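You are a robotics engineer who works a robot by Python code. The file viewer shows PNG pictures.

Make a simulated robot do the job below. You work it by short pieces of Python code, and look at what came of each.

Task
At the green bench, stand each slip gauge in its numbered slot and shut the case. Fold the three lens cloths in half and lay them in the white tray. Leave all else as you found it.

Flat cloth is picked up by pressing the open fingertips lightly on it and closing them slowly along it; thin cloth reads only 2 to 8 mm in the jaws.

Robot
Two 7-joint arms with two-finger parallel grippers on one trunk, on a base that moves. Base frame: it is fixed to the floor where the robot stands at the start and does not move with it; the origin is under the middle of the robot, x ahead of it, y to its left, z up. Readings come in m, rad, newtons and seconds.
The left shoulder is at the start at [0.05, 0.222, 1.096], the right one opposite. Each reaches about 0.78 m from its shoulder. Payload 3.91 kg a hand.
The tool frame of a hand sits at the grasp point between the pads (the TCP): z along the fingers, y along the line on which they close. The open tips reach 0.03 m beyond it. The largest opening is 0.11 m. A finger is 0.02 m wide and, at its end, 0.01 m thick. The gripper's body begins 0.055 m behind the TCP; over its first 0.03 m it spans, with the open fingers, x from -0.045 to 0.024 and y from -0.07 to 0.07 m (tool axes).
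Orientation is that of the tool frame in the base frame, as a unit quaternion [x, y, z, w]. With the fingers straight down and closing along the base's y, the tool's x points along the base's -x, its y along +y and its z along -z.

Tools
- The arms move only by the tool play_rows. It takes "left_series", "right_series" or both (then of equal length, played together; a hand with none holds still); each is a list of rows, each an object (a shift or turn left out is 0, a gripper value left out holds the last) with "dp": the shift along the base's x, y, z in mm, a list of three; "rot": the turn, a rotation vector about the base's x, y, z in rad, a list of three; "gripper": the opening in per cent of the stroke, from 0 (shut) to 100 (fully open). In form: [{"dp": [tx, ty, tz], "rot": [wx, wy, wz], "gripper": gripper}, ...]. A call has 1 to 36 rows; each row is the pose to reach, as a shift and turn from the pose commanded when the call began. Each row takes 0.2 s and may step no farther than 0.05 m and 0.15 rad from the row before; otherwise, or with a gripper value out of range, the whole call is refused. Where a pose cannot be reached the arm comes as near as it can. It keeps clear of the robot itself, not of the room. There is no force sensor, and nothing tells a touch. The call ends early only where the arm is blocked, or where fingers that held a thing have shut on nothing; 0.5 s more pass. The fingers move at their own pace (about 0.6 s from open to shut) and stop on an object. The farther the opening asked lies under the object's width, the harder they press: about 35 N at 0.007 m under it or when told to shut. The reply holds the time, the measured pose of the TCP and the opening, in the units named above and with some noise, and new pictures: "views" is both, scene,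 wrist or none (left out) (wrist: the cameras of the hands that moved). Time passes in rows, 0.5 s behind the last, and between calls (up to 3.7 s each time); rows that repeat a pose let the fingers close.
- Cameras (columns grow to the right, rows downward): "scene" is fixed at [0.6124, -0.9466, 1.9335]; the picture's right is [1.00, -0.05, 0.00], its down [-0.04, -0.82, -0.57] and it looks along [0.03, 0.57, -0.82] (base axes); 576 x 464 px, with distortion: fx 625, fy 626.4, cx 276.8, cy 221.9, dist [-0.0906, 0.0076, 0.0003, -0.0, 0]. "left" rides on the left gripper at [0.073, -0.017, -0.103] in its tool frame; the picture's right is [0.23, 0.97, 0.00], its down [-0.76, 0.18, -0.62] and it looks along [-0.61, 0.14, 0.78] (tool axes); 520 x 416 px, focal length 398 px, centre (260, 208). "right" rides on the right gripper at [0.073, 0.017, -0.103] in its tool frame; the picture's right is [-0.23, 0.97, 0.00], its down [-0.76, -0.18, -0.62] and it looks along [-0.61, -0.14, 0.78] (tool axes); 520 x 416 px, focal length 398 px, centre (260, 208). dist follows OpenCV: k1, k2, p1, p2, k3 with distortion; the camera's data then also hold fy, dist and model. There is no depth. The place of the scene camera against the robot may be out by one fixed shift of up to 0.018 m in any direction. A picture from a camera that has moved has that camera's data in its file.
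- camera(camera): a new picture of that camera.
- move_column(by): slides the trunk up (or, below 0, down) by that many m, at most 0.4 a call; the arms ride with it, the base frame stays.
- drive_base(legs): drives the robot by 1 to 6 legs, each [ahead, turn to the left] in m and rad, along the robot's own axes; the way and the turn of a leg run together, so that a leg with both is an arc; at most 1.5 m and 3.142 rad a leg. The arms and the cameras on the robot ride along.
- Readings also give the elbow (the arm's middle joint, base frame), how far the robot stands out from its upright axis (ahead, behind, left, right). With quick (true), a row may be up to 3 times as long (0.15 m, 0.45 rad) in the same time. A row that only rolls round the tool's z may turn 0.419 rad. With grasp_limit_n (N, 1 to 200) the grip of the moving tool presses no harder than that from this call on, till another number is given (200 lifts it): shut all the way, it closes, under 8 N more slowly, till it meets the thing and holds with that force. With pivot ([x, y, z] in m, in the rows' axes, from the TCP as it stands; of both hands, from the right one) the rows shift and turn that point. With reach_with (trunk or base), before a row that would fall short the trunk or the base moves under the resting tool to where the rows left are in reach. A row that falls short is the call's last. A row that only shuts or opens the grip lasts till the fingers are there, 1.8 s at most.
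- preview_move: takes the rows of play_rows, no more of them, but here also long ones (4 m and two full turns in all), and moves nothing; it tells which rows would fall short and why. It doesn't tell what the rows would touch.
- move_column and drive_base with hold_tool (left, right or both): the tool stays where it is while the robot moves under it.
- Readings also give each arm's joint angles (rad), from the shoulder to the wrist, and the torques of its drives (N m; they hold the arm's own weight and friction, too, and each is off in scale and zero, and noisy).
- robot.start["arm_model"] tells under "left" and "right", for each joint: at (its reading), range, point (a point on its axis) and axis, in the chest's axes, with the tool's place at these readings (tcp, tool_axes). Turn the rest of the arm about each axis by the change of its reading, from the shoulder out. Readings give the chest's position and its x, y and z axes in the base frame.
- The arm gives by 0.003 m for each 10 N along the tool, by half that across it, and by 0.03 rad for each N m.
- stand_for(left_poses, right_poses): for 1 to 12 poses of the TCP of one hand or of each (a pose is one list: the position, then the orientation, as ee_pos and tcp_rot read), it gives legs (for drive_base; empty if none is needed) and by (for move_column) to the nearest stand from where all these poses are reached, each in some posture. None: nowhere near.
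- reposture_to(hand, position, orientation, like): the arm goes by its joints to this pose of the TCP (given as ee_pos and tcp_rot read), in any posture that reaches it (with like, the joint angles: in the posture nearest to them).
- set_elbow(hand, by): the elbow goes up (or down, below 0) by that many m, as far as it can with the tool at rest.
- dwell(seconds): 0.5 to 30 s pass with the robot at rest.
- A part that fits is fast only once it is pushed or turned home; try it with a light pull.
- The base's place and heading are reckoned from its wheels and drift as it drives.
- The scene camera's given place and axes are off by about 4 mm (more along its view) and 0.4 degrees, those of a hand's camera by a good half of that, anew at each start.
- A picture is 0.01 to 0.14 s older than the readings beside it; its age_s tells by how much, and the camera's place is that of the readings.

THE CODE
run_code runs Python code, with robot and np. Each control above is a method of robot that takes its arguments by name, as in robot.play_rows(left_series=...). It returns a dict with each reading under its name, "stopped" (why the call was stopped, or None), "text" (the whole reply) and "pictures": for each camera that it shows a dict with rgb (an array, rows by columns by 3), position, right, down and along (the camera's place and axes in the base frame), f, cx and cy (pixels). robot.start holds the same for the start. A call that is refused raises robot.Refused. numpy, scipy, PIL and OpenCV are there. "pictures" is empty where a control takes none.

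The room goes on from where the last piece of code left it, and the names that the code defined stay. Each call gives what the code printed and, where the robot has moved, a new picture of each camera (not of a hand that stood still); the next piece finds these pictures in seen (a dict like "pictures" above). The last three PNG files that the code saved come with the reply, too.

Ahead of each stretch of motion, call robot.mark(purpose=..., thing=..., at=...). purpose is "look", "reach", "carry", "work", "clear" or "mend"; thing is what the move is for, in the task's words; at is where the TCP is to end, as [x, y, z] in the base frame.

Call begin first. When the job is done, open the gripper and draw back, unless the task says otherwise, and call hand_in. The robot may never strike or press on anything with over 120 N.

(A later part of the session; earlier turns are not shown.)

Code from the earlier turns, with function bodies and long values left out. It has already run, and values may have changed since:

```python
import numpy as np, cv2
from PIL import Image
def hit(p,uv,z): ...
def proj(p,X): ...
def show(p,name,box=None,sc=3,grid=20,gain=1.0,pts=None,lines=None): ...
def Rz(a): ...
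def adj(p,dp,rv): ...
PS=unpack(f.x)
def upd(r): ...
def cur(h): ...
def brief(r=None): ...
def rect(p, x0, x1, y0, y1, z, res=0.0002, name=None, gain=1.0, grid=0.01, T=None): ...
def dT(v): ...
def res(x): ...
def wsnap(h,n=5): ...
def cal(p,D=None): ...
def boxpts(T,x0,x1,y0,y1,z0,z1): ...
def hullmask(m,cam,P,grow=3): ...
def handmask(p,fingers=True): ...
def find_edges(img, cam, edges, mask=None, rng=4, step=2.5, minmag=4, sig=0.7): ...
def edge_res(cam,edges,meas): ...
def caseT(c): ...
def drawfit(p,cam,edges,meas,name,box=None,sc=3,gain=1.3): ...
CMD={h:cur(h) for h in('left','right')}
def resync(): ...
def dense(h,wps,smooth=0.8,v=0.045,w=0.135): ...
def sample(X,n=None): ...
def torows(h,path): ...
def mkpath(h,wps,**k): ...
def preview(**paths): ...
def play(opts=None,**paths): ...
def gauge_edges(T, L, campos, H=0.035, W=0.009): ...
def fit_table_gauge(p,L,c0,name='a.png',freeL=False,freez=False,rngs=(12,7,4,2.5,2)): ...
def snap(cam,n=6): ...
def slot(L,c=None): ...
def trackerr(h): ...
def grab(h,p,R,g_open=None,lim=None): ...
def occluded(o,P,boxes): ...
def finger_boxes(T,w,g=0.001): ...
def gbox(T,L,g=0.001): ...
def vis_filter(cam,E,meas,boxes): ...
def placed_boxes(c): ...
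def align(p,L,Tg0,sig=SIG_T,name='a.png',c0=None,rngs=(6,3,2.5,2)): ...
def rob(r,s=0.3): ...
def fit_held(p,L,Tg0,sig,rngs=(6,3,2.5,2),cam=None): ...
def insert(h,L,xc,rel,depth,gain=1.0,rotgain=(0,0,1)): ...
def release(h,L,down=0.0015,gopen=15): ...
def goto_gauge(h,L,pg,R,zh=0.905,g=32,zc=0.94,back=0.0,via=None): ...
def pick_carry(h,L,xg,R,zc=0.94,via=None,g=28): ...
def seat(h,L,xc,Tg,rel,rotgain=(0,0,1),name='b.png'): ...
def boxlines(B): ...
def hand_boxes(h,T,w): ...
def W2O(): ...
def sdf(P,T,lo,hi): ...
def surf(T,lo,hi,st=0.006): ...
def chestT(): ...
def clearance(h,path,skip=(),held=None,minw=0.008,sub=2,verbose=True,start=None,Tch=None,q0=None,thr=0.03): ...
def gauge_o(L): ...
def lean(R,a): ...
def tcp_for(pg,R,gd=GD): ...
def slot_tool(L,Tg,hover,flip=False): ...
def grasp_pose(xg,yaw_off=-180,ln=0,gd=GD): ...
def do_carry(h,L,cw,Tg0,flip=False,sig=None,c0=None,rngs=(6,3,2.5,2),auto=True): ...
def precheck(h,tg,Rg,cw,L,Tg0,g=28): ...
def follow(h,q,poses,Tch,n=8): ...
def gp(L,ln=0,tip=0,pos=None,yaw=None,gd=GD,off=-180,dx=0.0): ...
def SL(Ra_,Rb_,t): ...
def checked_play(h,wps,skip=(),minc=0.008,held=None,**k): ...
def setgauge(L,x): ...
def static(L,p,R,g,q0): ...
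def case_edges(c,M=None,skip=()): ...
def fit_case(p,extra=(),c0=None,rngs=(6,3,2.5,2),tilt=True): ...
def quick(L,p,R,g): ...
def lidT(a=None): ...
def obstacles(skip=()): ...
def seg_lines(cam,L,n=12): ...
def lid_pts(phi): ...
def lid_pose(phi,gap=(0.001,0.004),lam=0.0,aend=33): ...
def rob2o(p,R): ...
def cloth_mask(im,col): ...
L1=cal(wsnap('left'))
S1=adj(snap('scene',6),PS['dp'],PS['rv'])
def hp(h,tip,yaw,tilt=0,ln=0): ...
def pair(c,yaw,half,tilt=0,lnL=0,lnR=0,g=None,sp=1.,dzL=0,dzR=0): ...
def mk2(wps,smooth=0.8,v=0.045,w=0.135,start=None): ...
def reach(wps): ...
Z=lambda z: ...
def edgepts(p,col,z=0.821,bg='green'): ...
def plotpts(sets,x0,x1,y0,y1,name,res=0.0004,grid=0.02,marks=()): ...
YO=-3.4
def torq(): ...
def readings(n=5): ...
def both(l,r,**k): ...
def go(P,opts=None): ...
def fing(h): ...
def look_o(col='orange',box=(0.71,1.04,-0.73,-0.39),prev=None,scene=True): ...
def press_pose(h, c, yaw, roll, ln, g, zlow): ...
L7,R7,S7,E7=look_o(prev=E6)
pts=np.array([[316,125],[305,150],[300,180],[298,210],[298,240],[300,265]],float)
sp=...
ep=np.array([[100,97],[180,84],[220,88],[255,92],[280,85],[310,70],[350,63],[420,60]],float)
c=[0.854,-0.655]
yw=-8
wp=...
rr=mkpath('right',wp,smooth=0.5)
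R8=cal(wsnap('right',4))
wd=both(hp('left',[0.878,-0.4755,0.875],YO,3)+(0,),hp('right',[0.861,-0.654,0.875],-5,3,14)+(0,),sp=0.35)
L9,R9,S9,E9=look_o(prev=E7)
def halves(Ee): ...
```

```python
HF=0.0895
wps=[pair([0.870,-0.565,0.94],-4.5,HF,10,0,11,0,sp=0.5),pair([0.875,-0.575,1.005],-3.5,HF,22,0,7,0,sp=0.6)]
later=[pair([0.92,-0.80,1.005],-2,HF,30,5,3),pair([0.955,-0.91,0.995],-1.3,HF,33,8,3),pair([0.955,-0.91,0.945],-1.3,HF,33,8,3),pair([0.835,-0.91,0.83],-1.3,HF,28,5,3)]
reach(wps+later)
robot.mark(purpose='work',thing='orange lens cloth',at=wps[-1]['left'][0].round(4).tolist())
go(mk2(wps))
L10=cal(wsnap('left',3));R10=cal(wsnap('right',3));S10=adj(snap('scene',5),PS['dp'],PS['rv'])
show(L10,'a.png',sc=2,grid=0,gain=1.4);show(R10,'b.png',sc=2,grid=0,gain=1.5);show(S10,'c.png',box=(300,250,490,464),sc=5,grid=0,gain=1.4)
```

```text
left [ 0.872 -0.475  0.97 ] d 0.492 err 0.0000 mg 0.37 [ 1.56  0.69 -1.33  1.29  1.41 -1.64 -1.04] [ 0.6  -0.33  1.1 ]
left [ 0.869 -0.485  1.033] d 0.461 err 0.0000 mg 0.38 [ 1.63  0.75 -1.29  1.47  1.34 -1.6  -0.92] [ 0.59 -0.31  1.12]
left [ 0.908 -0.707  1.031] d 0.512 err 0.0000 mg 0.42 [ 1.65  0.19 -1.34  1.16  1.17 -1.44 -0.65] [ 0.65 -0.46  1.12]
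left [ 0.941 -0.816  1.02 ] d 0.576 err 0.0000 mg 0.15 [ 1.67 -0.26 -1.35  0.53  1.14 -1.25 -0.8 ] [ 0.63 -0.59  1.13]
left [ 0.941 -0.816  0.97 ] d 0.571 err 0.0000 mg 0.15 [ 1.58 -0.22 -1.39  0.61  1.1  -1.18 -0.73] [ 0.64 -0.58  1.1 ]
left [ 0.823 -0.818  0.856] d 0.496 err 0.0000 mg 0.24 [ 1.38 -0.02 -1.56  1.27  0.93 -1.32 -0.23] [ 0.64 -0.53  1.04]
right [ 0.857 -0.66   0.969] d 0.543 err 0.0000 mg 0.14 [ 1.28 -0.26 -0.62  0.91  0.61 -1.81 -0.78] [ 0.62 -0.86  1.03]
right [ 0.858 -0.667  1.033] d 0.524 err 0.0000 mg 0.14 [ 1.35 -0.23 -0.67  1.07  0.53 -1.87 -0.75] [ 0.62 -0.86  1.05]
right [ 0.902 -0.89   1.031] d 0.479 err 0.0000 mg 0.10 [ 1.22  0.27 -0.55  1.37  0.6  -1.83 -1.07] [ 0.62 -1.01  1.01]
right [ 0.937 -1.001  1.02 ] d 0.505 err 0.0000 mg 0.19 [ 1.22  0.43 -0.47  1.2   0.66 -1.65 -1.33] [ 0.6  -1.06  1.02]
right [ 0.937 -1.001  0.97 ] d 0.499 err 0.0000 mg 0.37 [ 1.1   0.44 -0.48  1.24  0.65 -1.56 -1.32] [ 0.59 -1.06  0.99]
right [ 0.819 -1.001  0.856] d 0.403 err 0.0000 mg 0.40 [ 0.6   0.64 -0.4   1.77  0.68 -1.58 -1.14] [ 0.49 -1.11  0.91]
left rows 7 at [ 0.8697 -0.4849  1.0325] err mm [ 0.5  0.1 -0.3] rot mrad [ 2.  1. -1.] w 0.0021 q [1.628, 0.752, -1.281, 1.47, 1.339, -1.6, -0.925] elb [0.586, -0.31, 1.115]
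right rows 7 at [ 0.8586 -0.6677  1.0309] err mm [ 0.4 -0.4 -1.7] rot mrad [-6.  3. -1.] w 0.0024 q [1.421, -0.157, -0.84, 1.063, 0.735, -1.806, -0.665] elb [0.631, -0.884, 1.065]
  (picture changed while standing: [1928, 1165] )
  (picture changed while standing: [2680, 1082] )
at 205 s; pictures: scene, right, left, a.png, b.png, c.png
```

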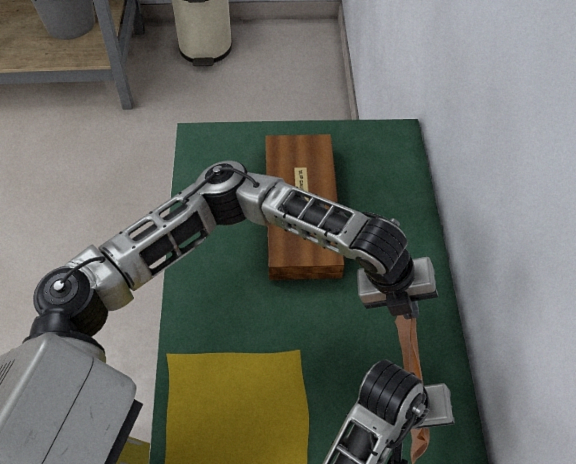

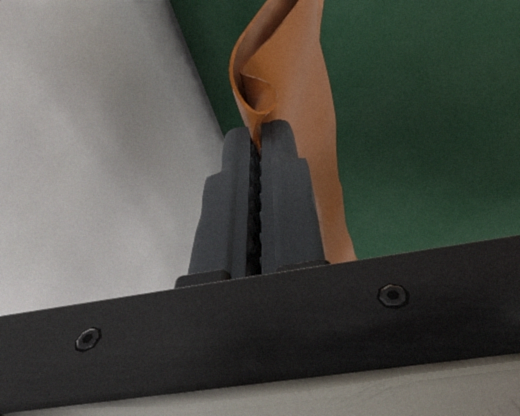

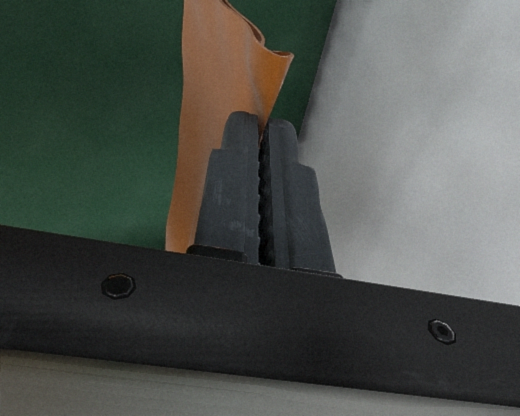

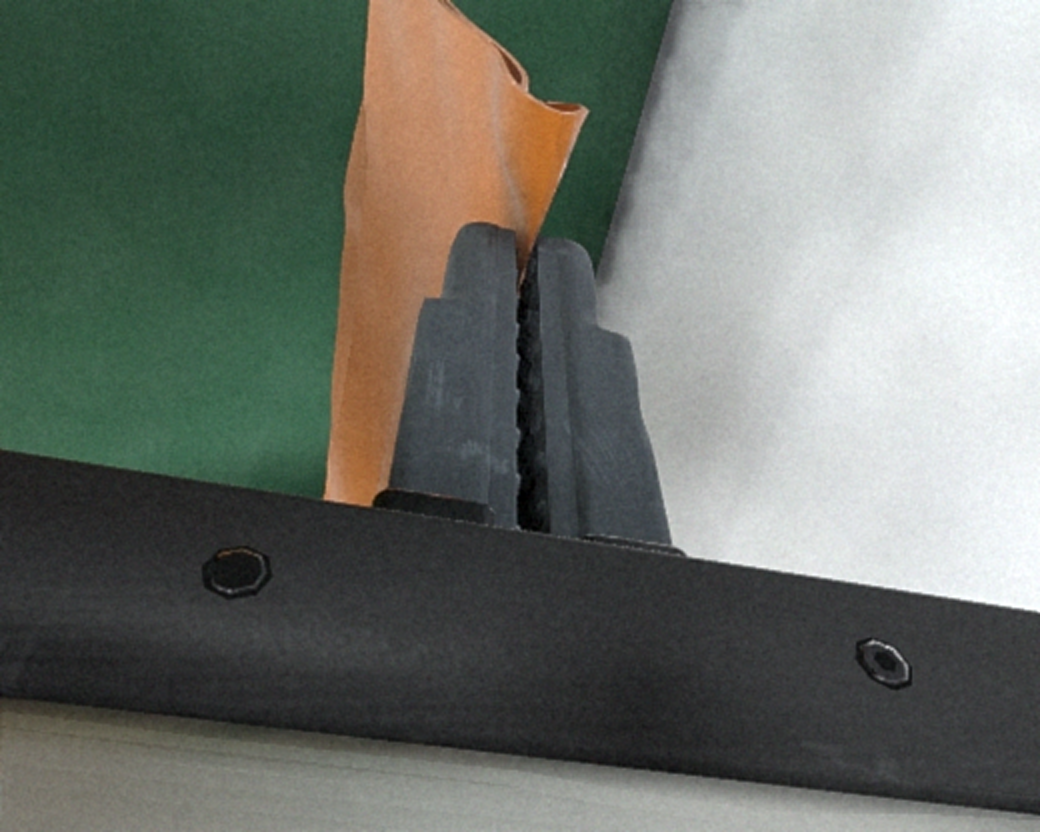

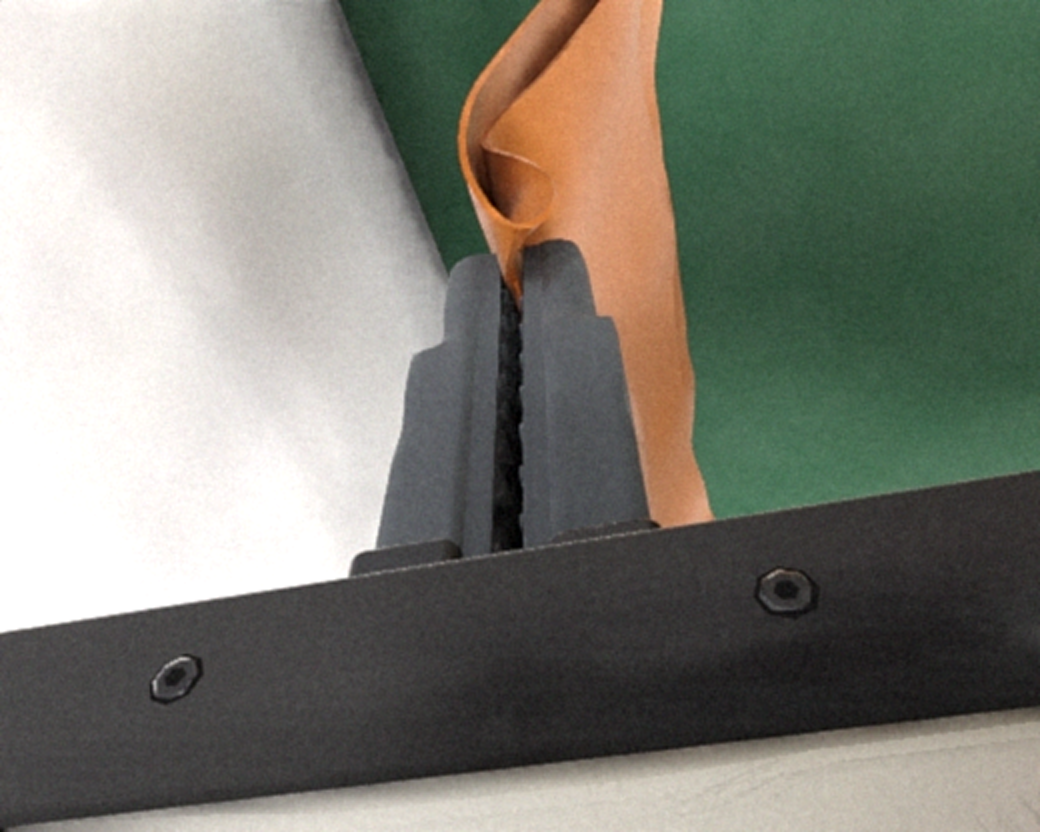

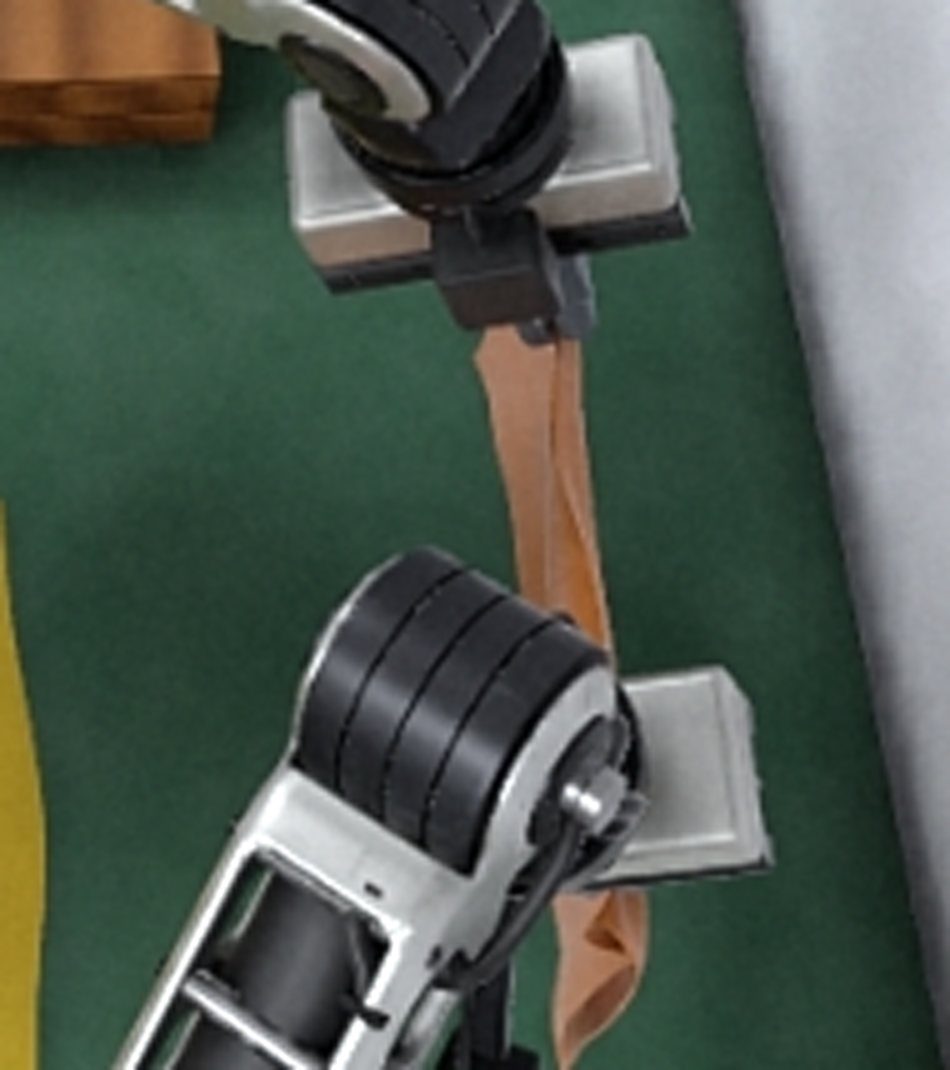

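```python
YT=-1.3;TY=-0.910
wps=[pair([0.91,-0.76,1.012],-2,HF,28,3,7,0,sp=0.7),pair([0.95,TY,1.008],YT,HF,33,8,7,0,sp=0.55),pair([0.955,TY,0.985],YT,HF,33,8,7,0,sp=0.35)]
P=mk2(wps,smooth=1.2)
for (pl,Rl,gl),(pr,Rr,gr) in zip(P['left'],P['right']): print((pl+0.03*Rl[:,2]).round(3),(pr+0.03*Rr[:,2]).round(3))
robot.mark(purpose='carry',thing='orange lens cloth',at=wps[-1]['left'][0].round(4).tolist())
go(P)
L11=cal(wsnap('left',3));R11=cal(wsnap('right',3))
def traylines(z=0.865):
    c=np.array([0.874,TY,z]);R_=Rz(YT);q=[c+R_@np.array([a*0.109,b*0.168,0]) for a,b in((1,1),(1,-1),(-1,-1),(-1,1))]
    return [(q[i],q[(i+1)%4]) for i in range(4)]
def pl3(p,segs,n=20):
    out=[]
    for a,b in segs:
        X=np.linspace(a,b,n);d=(X-np.array(p['position']))@np.array(p['along']);uv=proj(p,X)
        out+=[(uv[i],uv[i+1]) for i in range(n-1) if d[i]>0.03 and d[i+1]>0.03 and np.abs(uv[i:i+2]).max()<3000]
    return out
show(L11,'a.png',sc=2,grid=0,gain=1.2,lines=pl3(L11,traylines()));show(R11,'b.png',sc=2,grid=0,gain=1.3,lines=pl3(R11,traylines()))
```

```text
[ 0.881 -0.49   1.005] [ 0.87  -0.668  1.005]
[ 0.886 -0.514  1.006] [ 0.875 -0.693  1.006]
[ 0.891 -0.545  1.007] [ 0.882 -0.724  1.007]
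[ 0.896 -0.576  1.008] [ 0.888 -0.754  1.008]
[ 0.902 -0.606  1.01 ] [ 0.894 -0.785  1.01 ]
[ 0.907 -0.637  1.011] [ 0.9   -0.816  1.011]
[ 0.913 -0.667  1.012] [ 0.906 -0.846  1.012]
[ 0.919 -0.692  1.011] [ 0.913 -0.871  1.011]
[ 0.925 -0.716  1.011] [ 0.919 -0.894  1.011]
[ 0.931 -0.739  1.01 ] [ 0.926 -0.918  1.01 ]
[ 0.937 -0.763  1.009] [ 0.932 -0.942  1.01 ]
[ 0.943 -0.787  1.009] [ 0.939 -0.966  1.009]
[ 0.949 -0.81   1.008] [ 0.945 -0.989  1.008]
[ 0.954 -0.82   0.999] [ 0.95  -0.999  0.999]
[ 0.957 -0.821  0.987] [ 0.953 -0.999  0.987]
[ 0.957 -0.821  0.985] [ 0.953 -0.999  0.985]
left rows 16 at [ 0.9416 -0.8166  1.0089] err mm [ 0.7 -0.6 -1. ] rot mrad [3. 1. 1.] w 0.0021 q [1.646, -0.257, -1.344, 0.538, 1.119, -1.236, -0.791] elb [0.631, -0.595, 1.122]
right rows 16 at [ 0.9371 -1.0037  1.0075] err mm [ 0.4 -0.9 -2.5] rot mrad [-4.  1. -3.] w 0.0024 q [1.237, 0.529, -0.616, 1.194, 0.864, -1.539, -1.293] elb [0.5891, -1.084, 1.025]
  (picture changed while standing: [789, 624] )
at 210 s; pictures: scene, right, left, a.png, b.png
```

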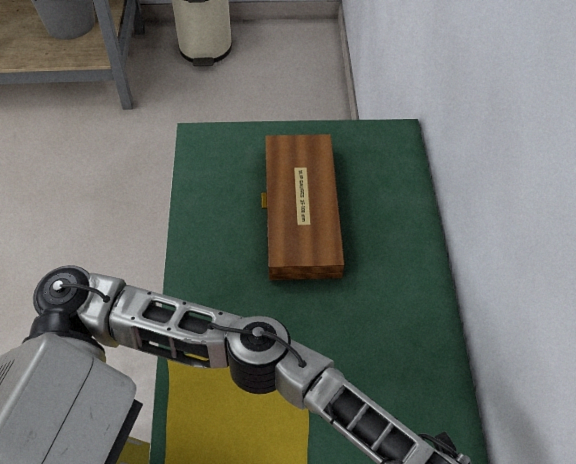

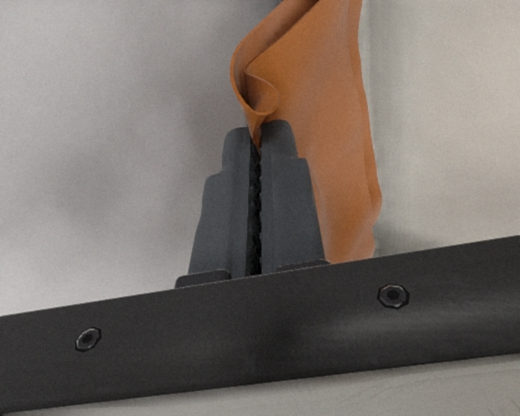

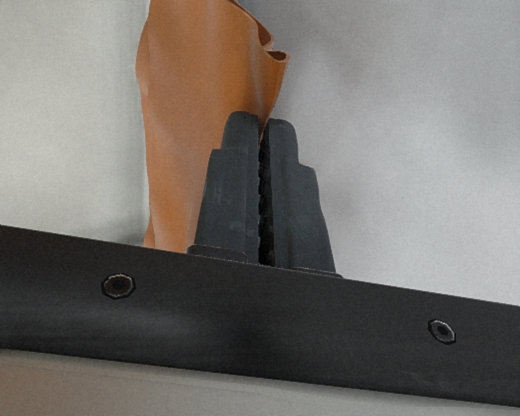

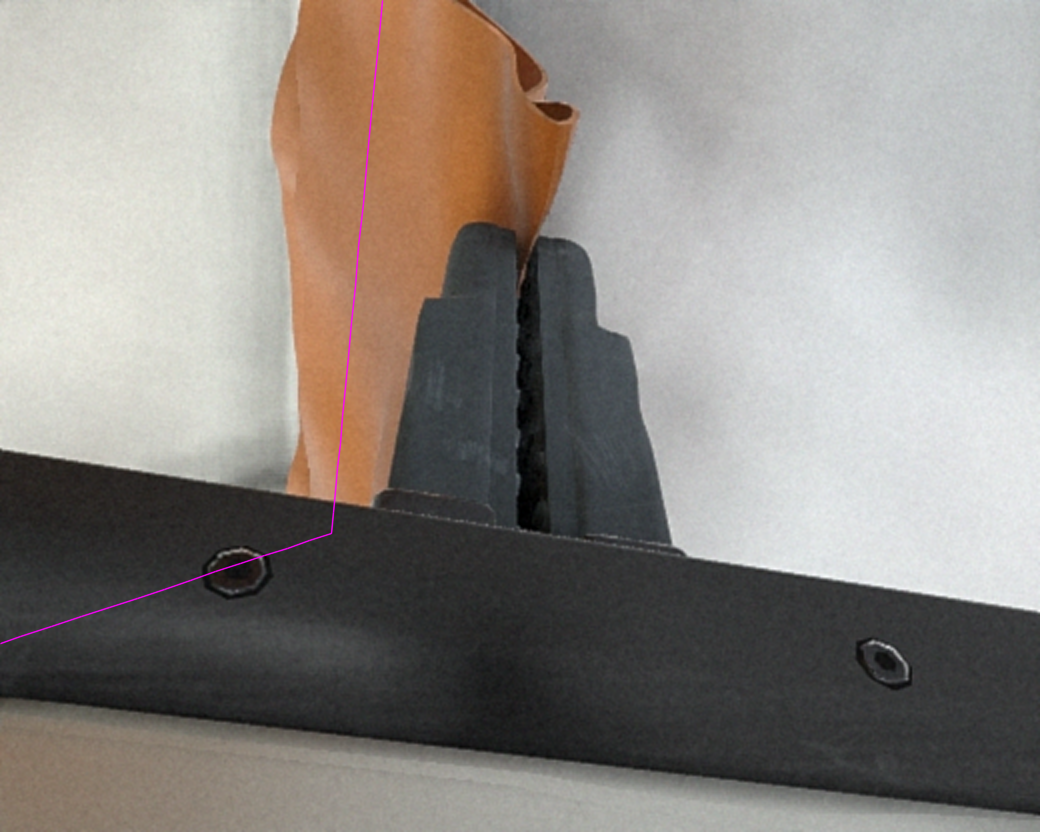

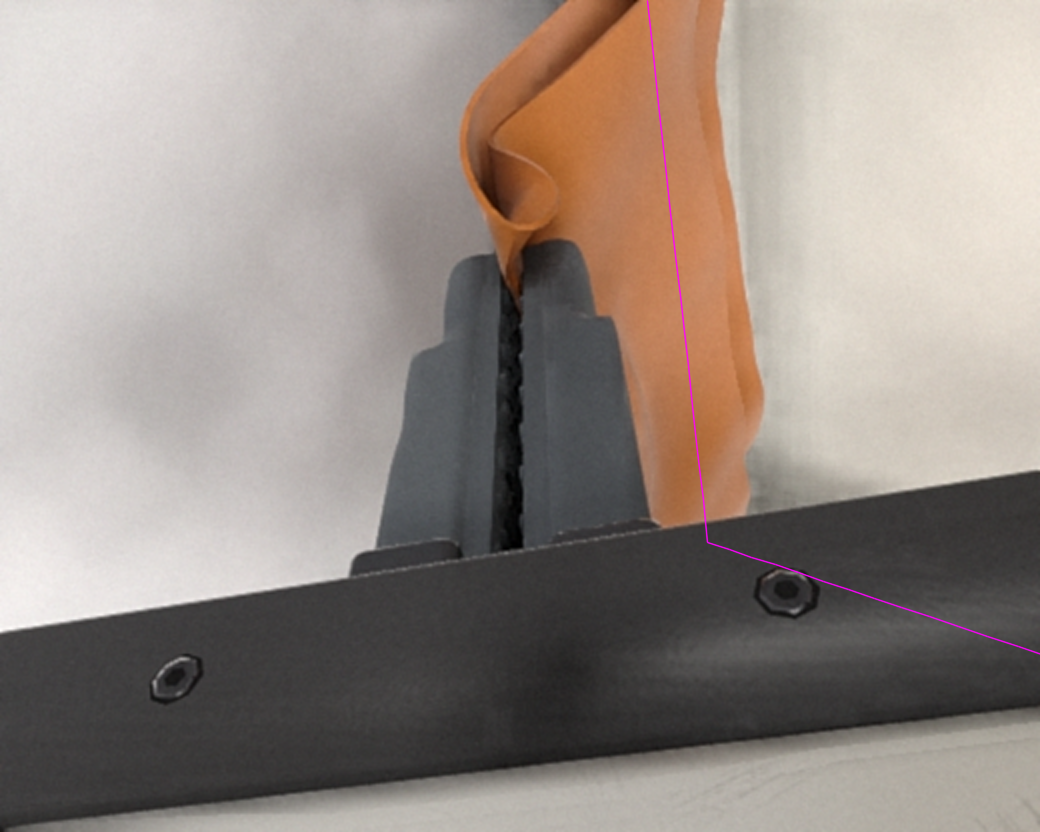

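```python
robot.mark(purpose='carry',thing='orange lens cloth',at=hp('left',[0.826,-0.8205,0.831],YT,25,0)[0].round(4).tolist())
r=upd(robot.set_elbow(hand='right',by=0.07));print(r['text'][-300:]);brief();print(trackerr('right'))
def laywps(hf,zf=0.823,Lf=0.117,x0=0.957,x1=0.824,ty=TY,lnR=(7,10),yaw=YT):
    z=zf+Lf
    return [pair([x0,ty,z+0.012],yaw,hf,33,8,lnR[0],0,sp=0.35),pair([x0-0.012,ty,z+0.001],yaw,hf,33,7,lnR[0],0,sp=0.35),
            pair([x0-0.072,ty,z-0.030],yaw,hf,30,4,lnR[0],0,sp=0.35),pair([x1+0.006,ty,zf+0.022],yaw,hf,25,0,lnR[1],0,sp=0.33),pair([x1,ty,zf+0.009],yaw,hf,25,0,lnR[1],0,sp=0.2)]
wps=laywps(HF);reach(wps);P=mk2(wps);print(len(P['left']),preview(**P))
```

```text
.65, 0.02]
right_elbow: [0.573, -1.122, 1.092]
trunk travel left (down, up): [-0.338, 0.145]
robot x, y, heading: [0.2934, -0.7147, -0.026]
stands out: [0.68, 0.29, 0.29, 0.47]
chest position: [0.2956, -0.7135, 1.0957]
chest axes: [[0.9996, -0.027, -0.0001], [0.027, 0.9996, 0.0], [0.0001, 0.0, 1.0]]
t 210.8 stopped None base [0.2934, -0.7147, -0.026] chest [0.2956, -0.7135, 1.0957]
  left [ 0.9416 -0.8165  1.0091] eul [-96.42 -32.3  -10.15] w 0.0021 q [1.646, -0.257, -1.344, 0.538, 1.119, -1.236, -0.791] elb [0.631, -0.595, 1.122]
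  right [ 0.9373 -1.0032  1.0078] eul [ 92.74 -32.95   7.24] w 0.0024 q [1.531, 0.707, -1.243, 1.194, 1.286, -1.269, -1.143] elb [0.573, -1.122, 1.092]
[ 0.0006 -0.0004 -0.0022]
left [ 0.943 -0.816  0.977] d 0.573 err 0.0000 mg 0.15 [ 1.59 -0.23 -1.37  0.58  1.09 -1.19 -0.76] [ 0.63 -0.59  1.1 ]
left [ 0.931 -0.816  0.966] d 0.564 err 0.0000 mg 0.17 [ 1.56 -0.19 -1.4   0.7   1.06 -1.22 -0.67] [ 0.64 -0.58  1.1 ]
left [ 0.872 -0.818  0.936] d 0.527 err 0.0000 mg 0.23 [ 1.51 -0.09 -1.46  1.05  1.01 -1.36 -0.42] [ 0.64 -0.55  1.08]
left [ 0.819 -0.82   0.872] d 0.509 err 0.0000 mg 0.31 [ 1.42 -0.09 -1.53  1.18  0.99 -1.44 -0.27] [ 0.64 -0.55  1.05]
left [ 0.813 -0.82   0.859] d 0.506 err 0.0000 mg 0.31 [ 1.39 -0.08 -1.55  1.2   0.97 -1.42 -0.24] [ 0.64 -0.55  1.04]
right [ 0.939 -1.003  0.977] d 0.504 err 0.0000 mg 0.75 [ 1.47  0.72 -1.25  1.21  1.27 -1.21 -1.14] [ 0.57 -1.12  1.08]
right [ 0.927 -1.003  0.966] d 0.492 err 0.0000 mg 0.80 [ 1.45  0.76 -1.26  1.29  1.26 -1.19 -1.1 ] [ 0.56 -1.13  1.07]
right [ 0.868 -1.003  0.936] d 0.442 err 0.0000 mg 0.80 [ 1.37  0.92 -1.28  1.57  1.25 -1.21 -0.96] [ 0.53 -1.17  1.06]
right [ 0.815 -1.004  0.872] d 0.411 err 0.0000 mg 0.79 [ 1.23  1.05 -1.31  1.72  1.27 -1.11 -0.93] [ 0.49 -1.19  1.05]
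right [ 0.809 -1.004  0.859] d 0.407 err 0.0000 mg 0.77 [ 1.21  1.06 -1.32  1.74  1.25 -1.08 -0.91] [ 0.49 -1.19  1.04]
16 every row is in reach
at 211 s; pictures: scene
```

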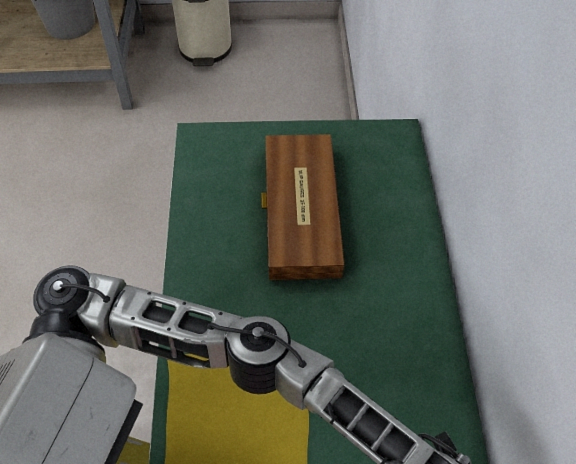

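```python
resync()
P=mk2(wps)
go(P)
L12=cal(wsnap('left',3));R12=cal(wsnap('right',3))
show(L12,'a.png',sc=2,grid=0,gain=1.2,lines=pl3(L12,traylines()));show(R12,'b.png',sc=2,grid=0,gain=1.3,lines=pl3(R12,traylines()))
```

```text
left rows 16 at [ 0.813  -0.8203  0.8588] err mm [-0.4 -0.1 -0.4] rot mrad [-1.  1. -6.] w 0.0021 q [1.408, -0.08, -1.574, 1.204, 0.993, -1.408, -0.237] elb [0.641, -0.545, 1.048]
right rows 16 at [ 0.8088 -1.0044  0.8589] err mm [-0.6  0.   0.1] rot mrad [-0.  1. -4.] w 0.0024 q [1.208, 1.059, -1.319, 1.745, 1.25, -1.086, -0.908] elb [0.486, -1.191, 1.043]
  (picture changed while standing: [34195, 0] )
at 214 s; pictures: scene, right, left, a.png, b.png
```

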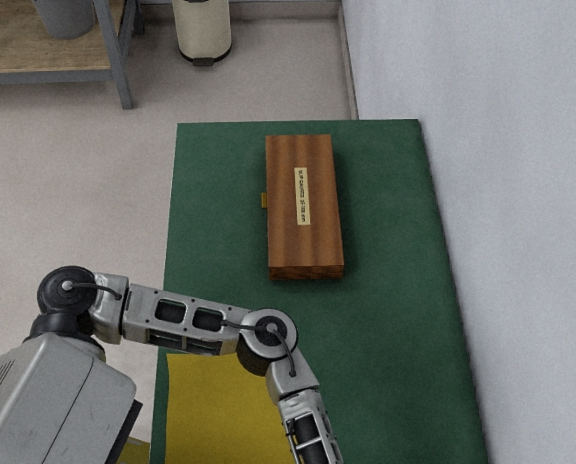

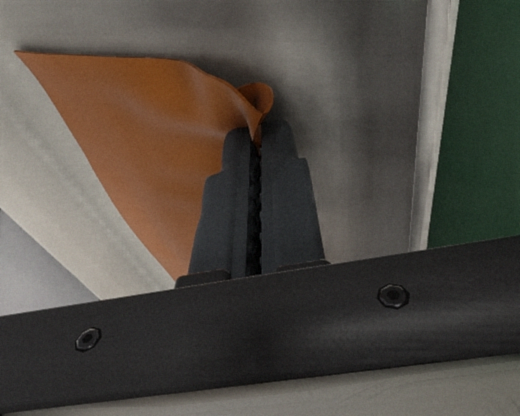

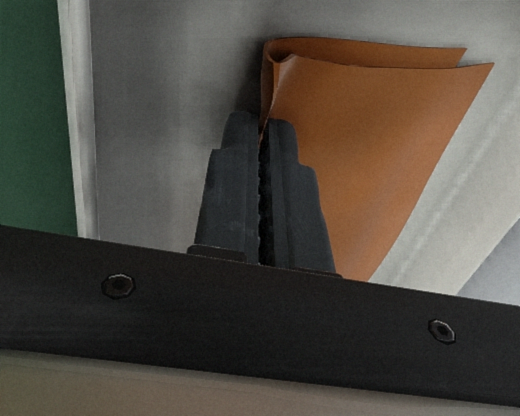

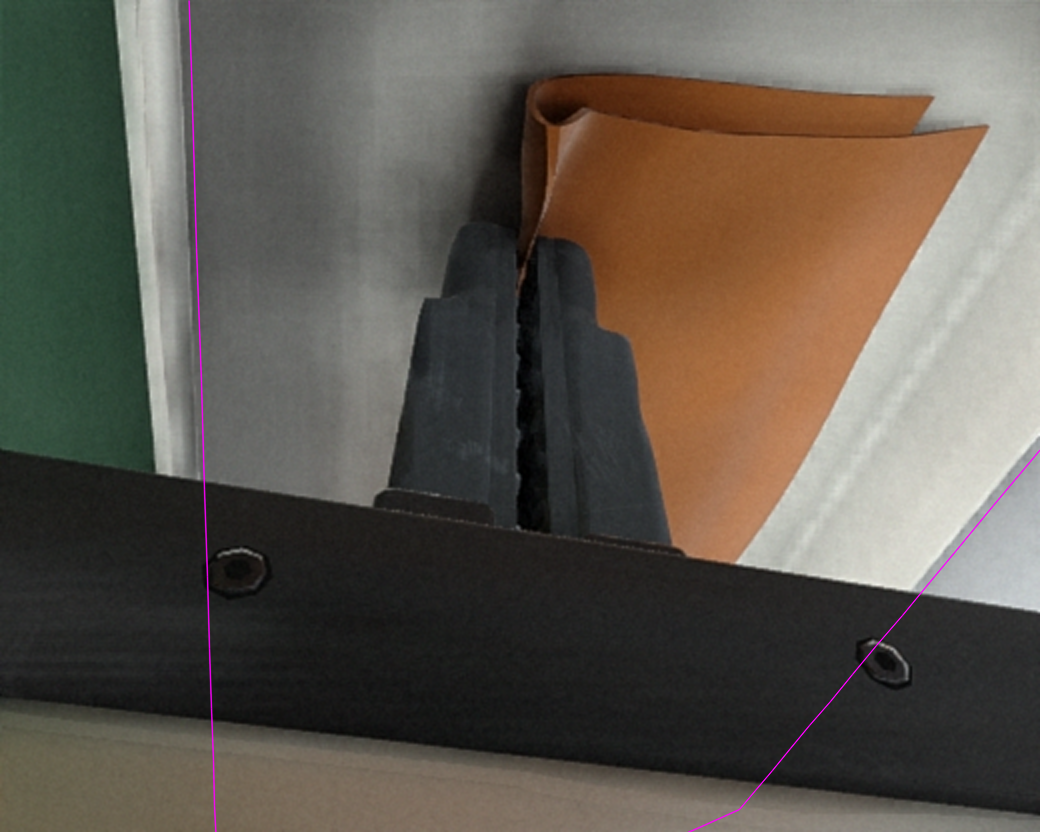

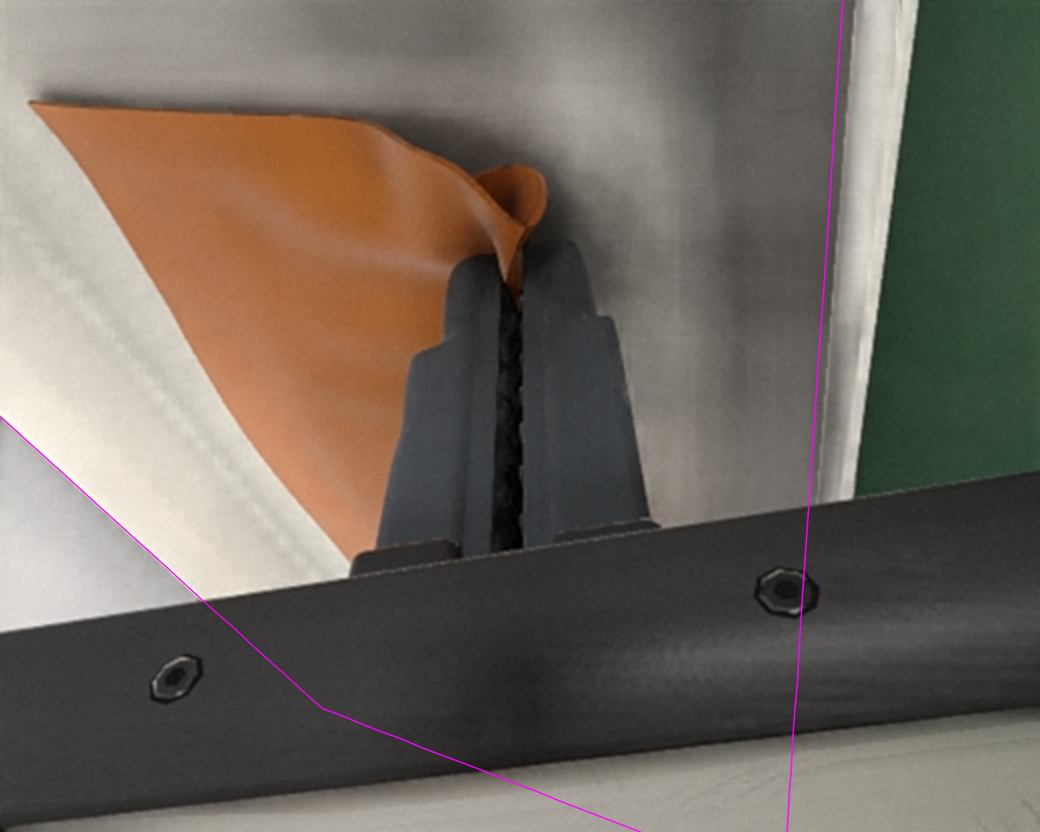

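```python
def relwps(hf,zt,x1=0.824,ty=TY,lnR=10,yaw=YT,g=35):
    return [dict(pair([x1,ty,zt],yaw,hf,25,0,lnR,14),n=2.5),dict(pair([x1-0.016,ty,zt+0.019],yaw,hf,25,0,lnR,14),n=2.5),
            pair([x1-0.022,ty,zt+0.05],yaw,hf,22,0,lnR*0.7,20,sp=0.5),pair([0.79,ty+0.01,0.935],yaw,hf,17,0,lnR*0.3,g,sp=0.6)]
wps=relwps(HF,0.832)
P=mk2(wps,smooth=0.5)
robot.mark(purpose='clear',thing='orange lens cloth',at=wps[-1]['left'][0].round(4).tolist())
go(P)
L13=cal(wsnap('left',4));R13=cal(wsnap('right',4))
show(L13,'a.png',sc=2,grid=20,gain=1.2);show(R13,'b.png',sc=2,grid=20,gain=1.3)
```

```text
left rows 10 at [ 0.7829 -0.8102  0.9641] err mm [-0.4  0.1  0.4] rot mrad [-4. -4. -7.] w 0.0385 q [1.553, -0.047, -1.389, 1.288, 1.211, -1.658, -0.281] elb [0.647, -0.535, 1.098]
right rows 10 at [ 0.7787 -0.9911  0.9635] err mm [-0.5 -0.3 -0.1] rot mrad [-3. -1. -3.] w 0.0388 q [1.449, 1.005, -1.264, 1.822, 1.379, -1.539, -0.791] elb [0.508, -1.183, 1.084]
at 217 s; pictures: scene, right, left, a.png, b.png
```

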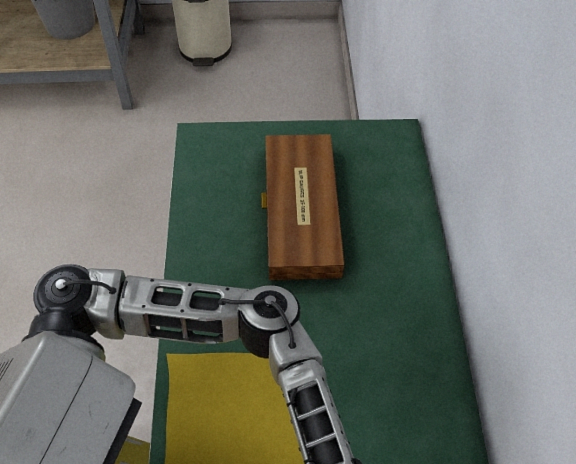

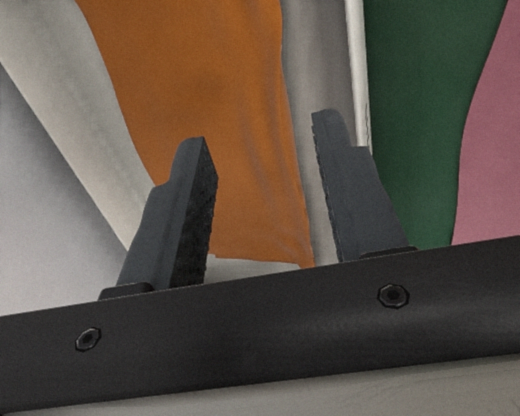

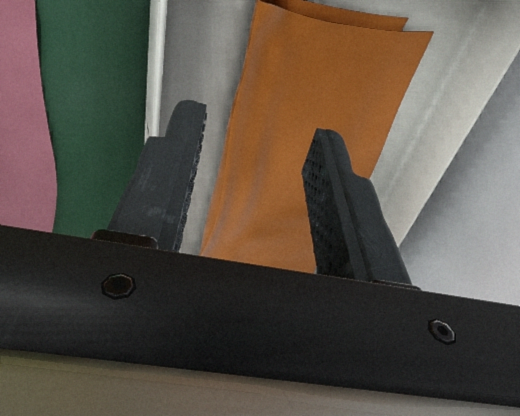

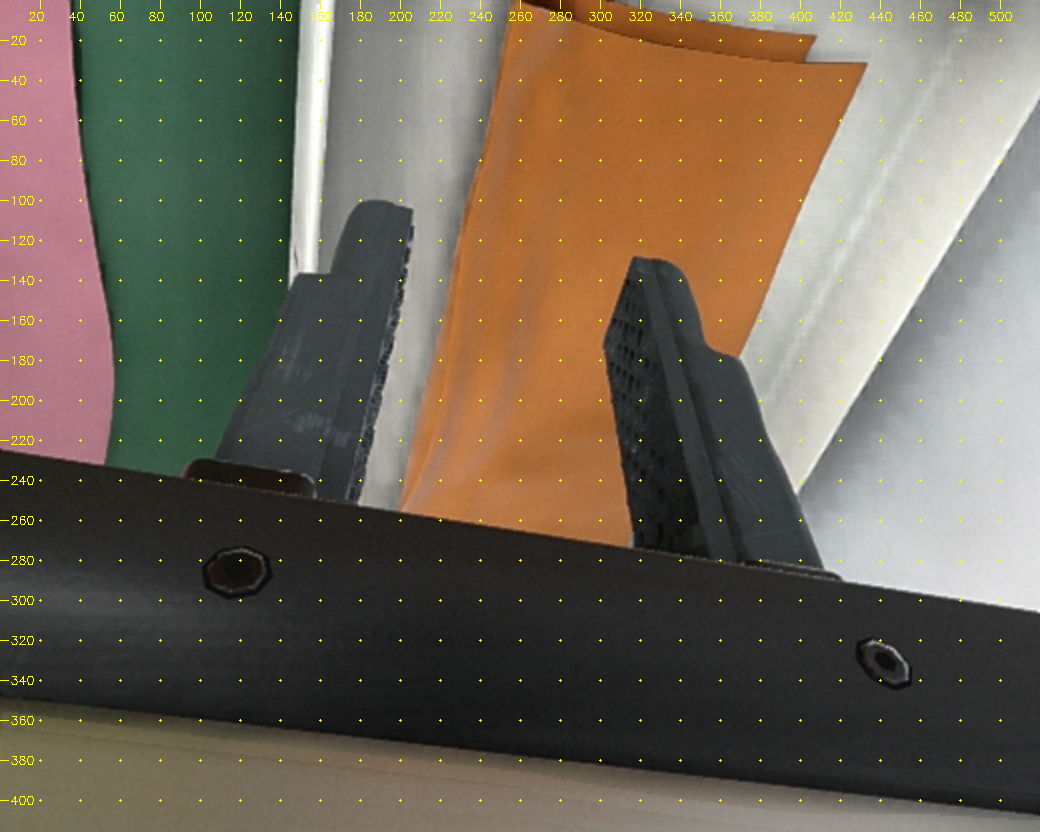

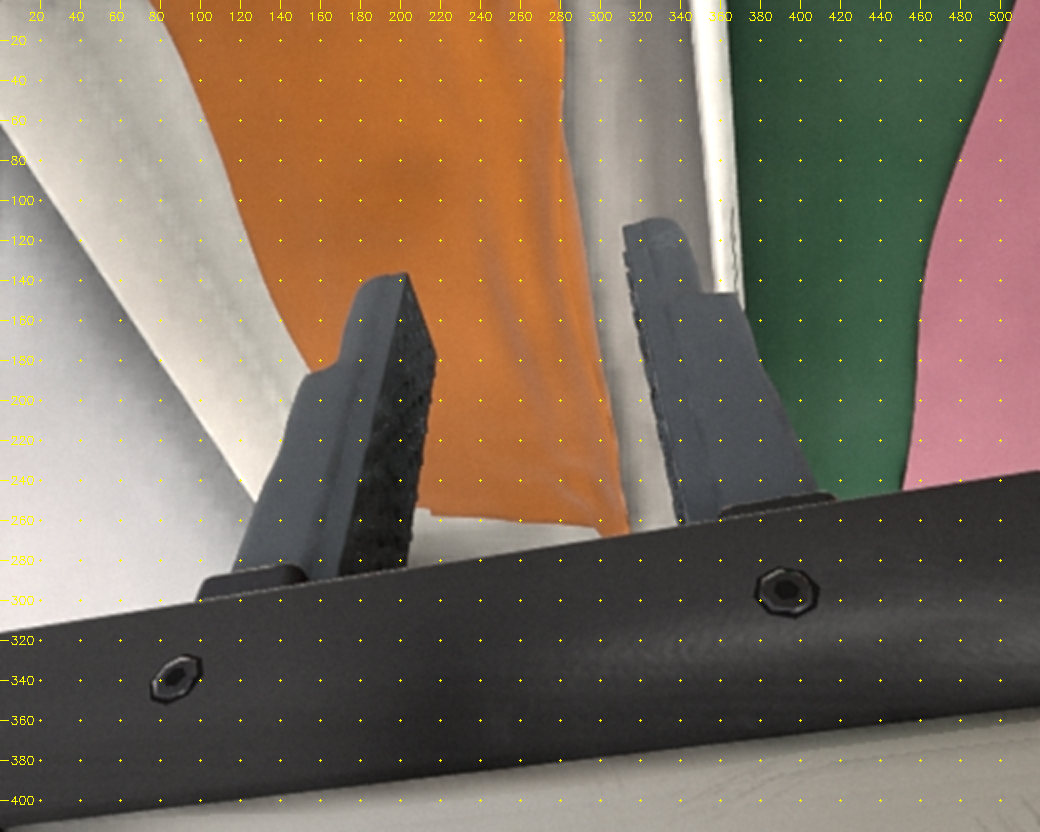

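```python
print('top L corner',hit(L13,np.array([433.,31]),0.826),'bottom L corner',hit(L13,np.array([408.,17]),0.824))
print('fold L',hit(L13,np.array([[254.,20],[238,100],[222,180],[202,252]]),0.832).round(4))
print('fold R',hit(R13,np.array([[282.,10],[288,90],[302,180],[313,260]]),0.832).round(4))
print('top R corner',hit(R12,np.array([15.,51]),0.826))
for z in(0.83,0.84,0.85): print(z,hit(L13,np.array([[238.,100],[222,180]]),z).round(4).tolist(),hit(R13,np.array([[288.,90],[302,180]]),z).round(4).tolist())
a,_,_=rect(L13,0.74,1.0,-1.09,-0.73,0.827,res=0.0005);b,_,_=rect(R13,0.74,1.0,-1.09,-0.73,0.827,res=0.0005)
Image.fromarray(np.clip(np.vstack([a,b])*1.3,0,255).astype(np.uint8)).save('b.png')
EY={'S':edgepts(S1,'yellow')+[0.012,0.008,0],'S10':edgepts(S10,'yellow')+[0.012,0.008,0],'L1':edgepts(L1,'yellow')}
plotpts([(EY['S'],(0,0,0)),(EY['S10'],(150,150,150)),(EY['L1'],(0,160,0))],0.42,0.75,-0.75,-0.42,'a.png')
EP={k:edgepts(p,'pink') for k,p in dict(L=L13,R=R13).items()}
plotpts([(EP['L'],(0,160,0)),(EP['R'],(0,0,255))],0.42,0.76,-1.08,-0.74,'c.png')
```

```text
top L corner [ 0.9458 -0.7896  0.826 ] bottom L corner [ 0.9236 -0.784   0.824 ]
fold L [[ 0.8188 -0.7959  0.832 ]
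 [ 0.8177 -0.8437  0.832 ]
 [ 0.8163 -0.906   0.832 ]
 [ 0.8097 -0.9804  0.832 ]]
fold R [[ 0.8007 -1.0072  0.832 ]
 [ 0.8072 -0.9612  0.832 ]
 [ 0.8119 -0.8895  0.832 ]
 [ 0.8192 -0.7976  0.832 ]]
top R corner [ 0.9328 -1.0385  0.826 ]
0.83 [[0.8184, -0.8446, 0.83], [0.8169, -0.9075, 0.83]] [[0.8079, -0.9602, 0.83], [0.8126, -0.8879, 0.83]]
0.84 [[0.8149, -0.8399, 0.84], [0.8136, -0.9, 0.84]] [[0.8044, -0.9651, 0.84], [0.8089, -0.896, 0.84]]
0.85 [[0.8115, -0.8352, 0.85], [0.8102, -0.8925, 0.85]] [[0.8009, -0.97, 0.85], [0.8052, -0.9042, 0.85]]
at 217 s; pictures: b.png, a.png, c.png
```

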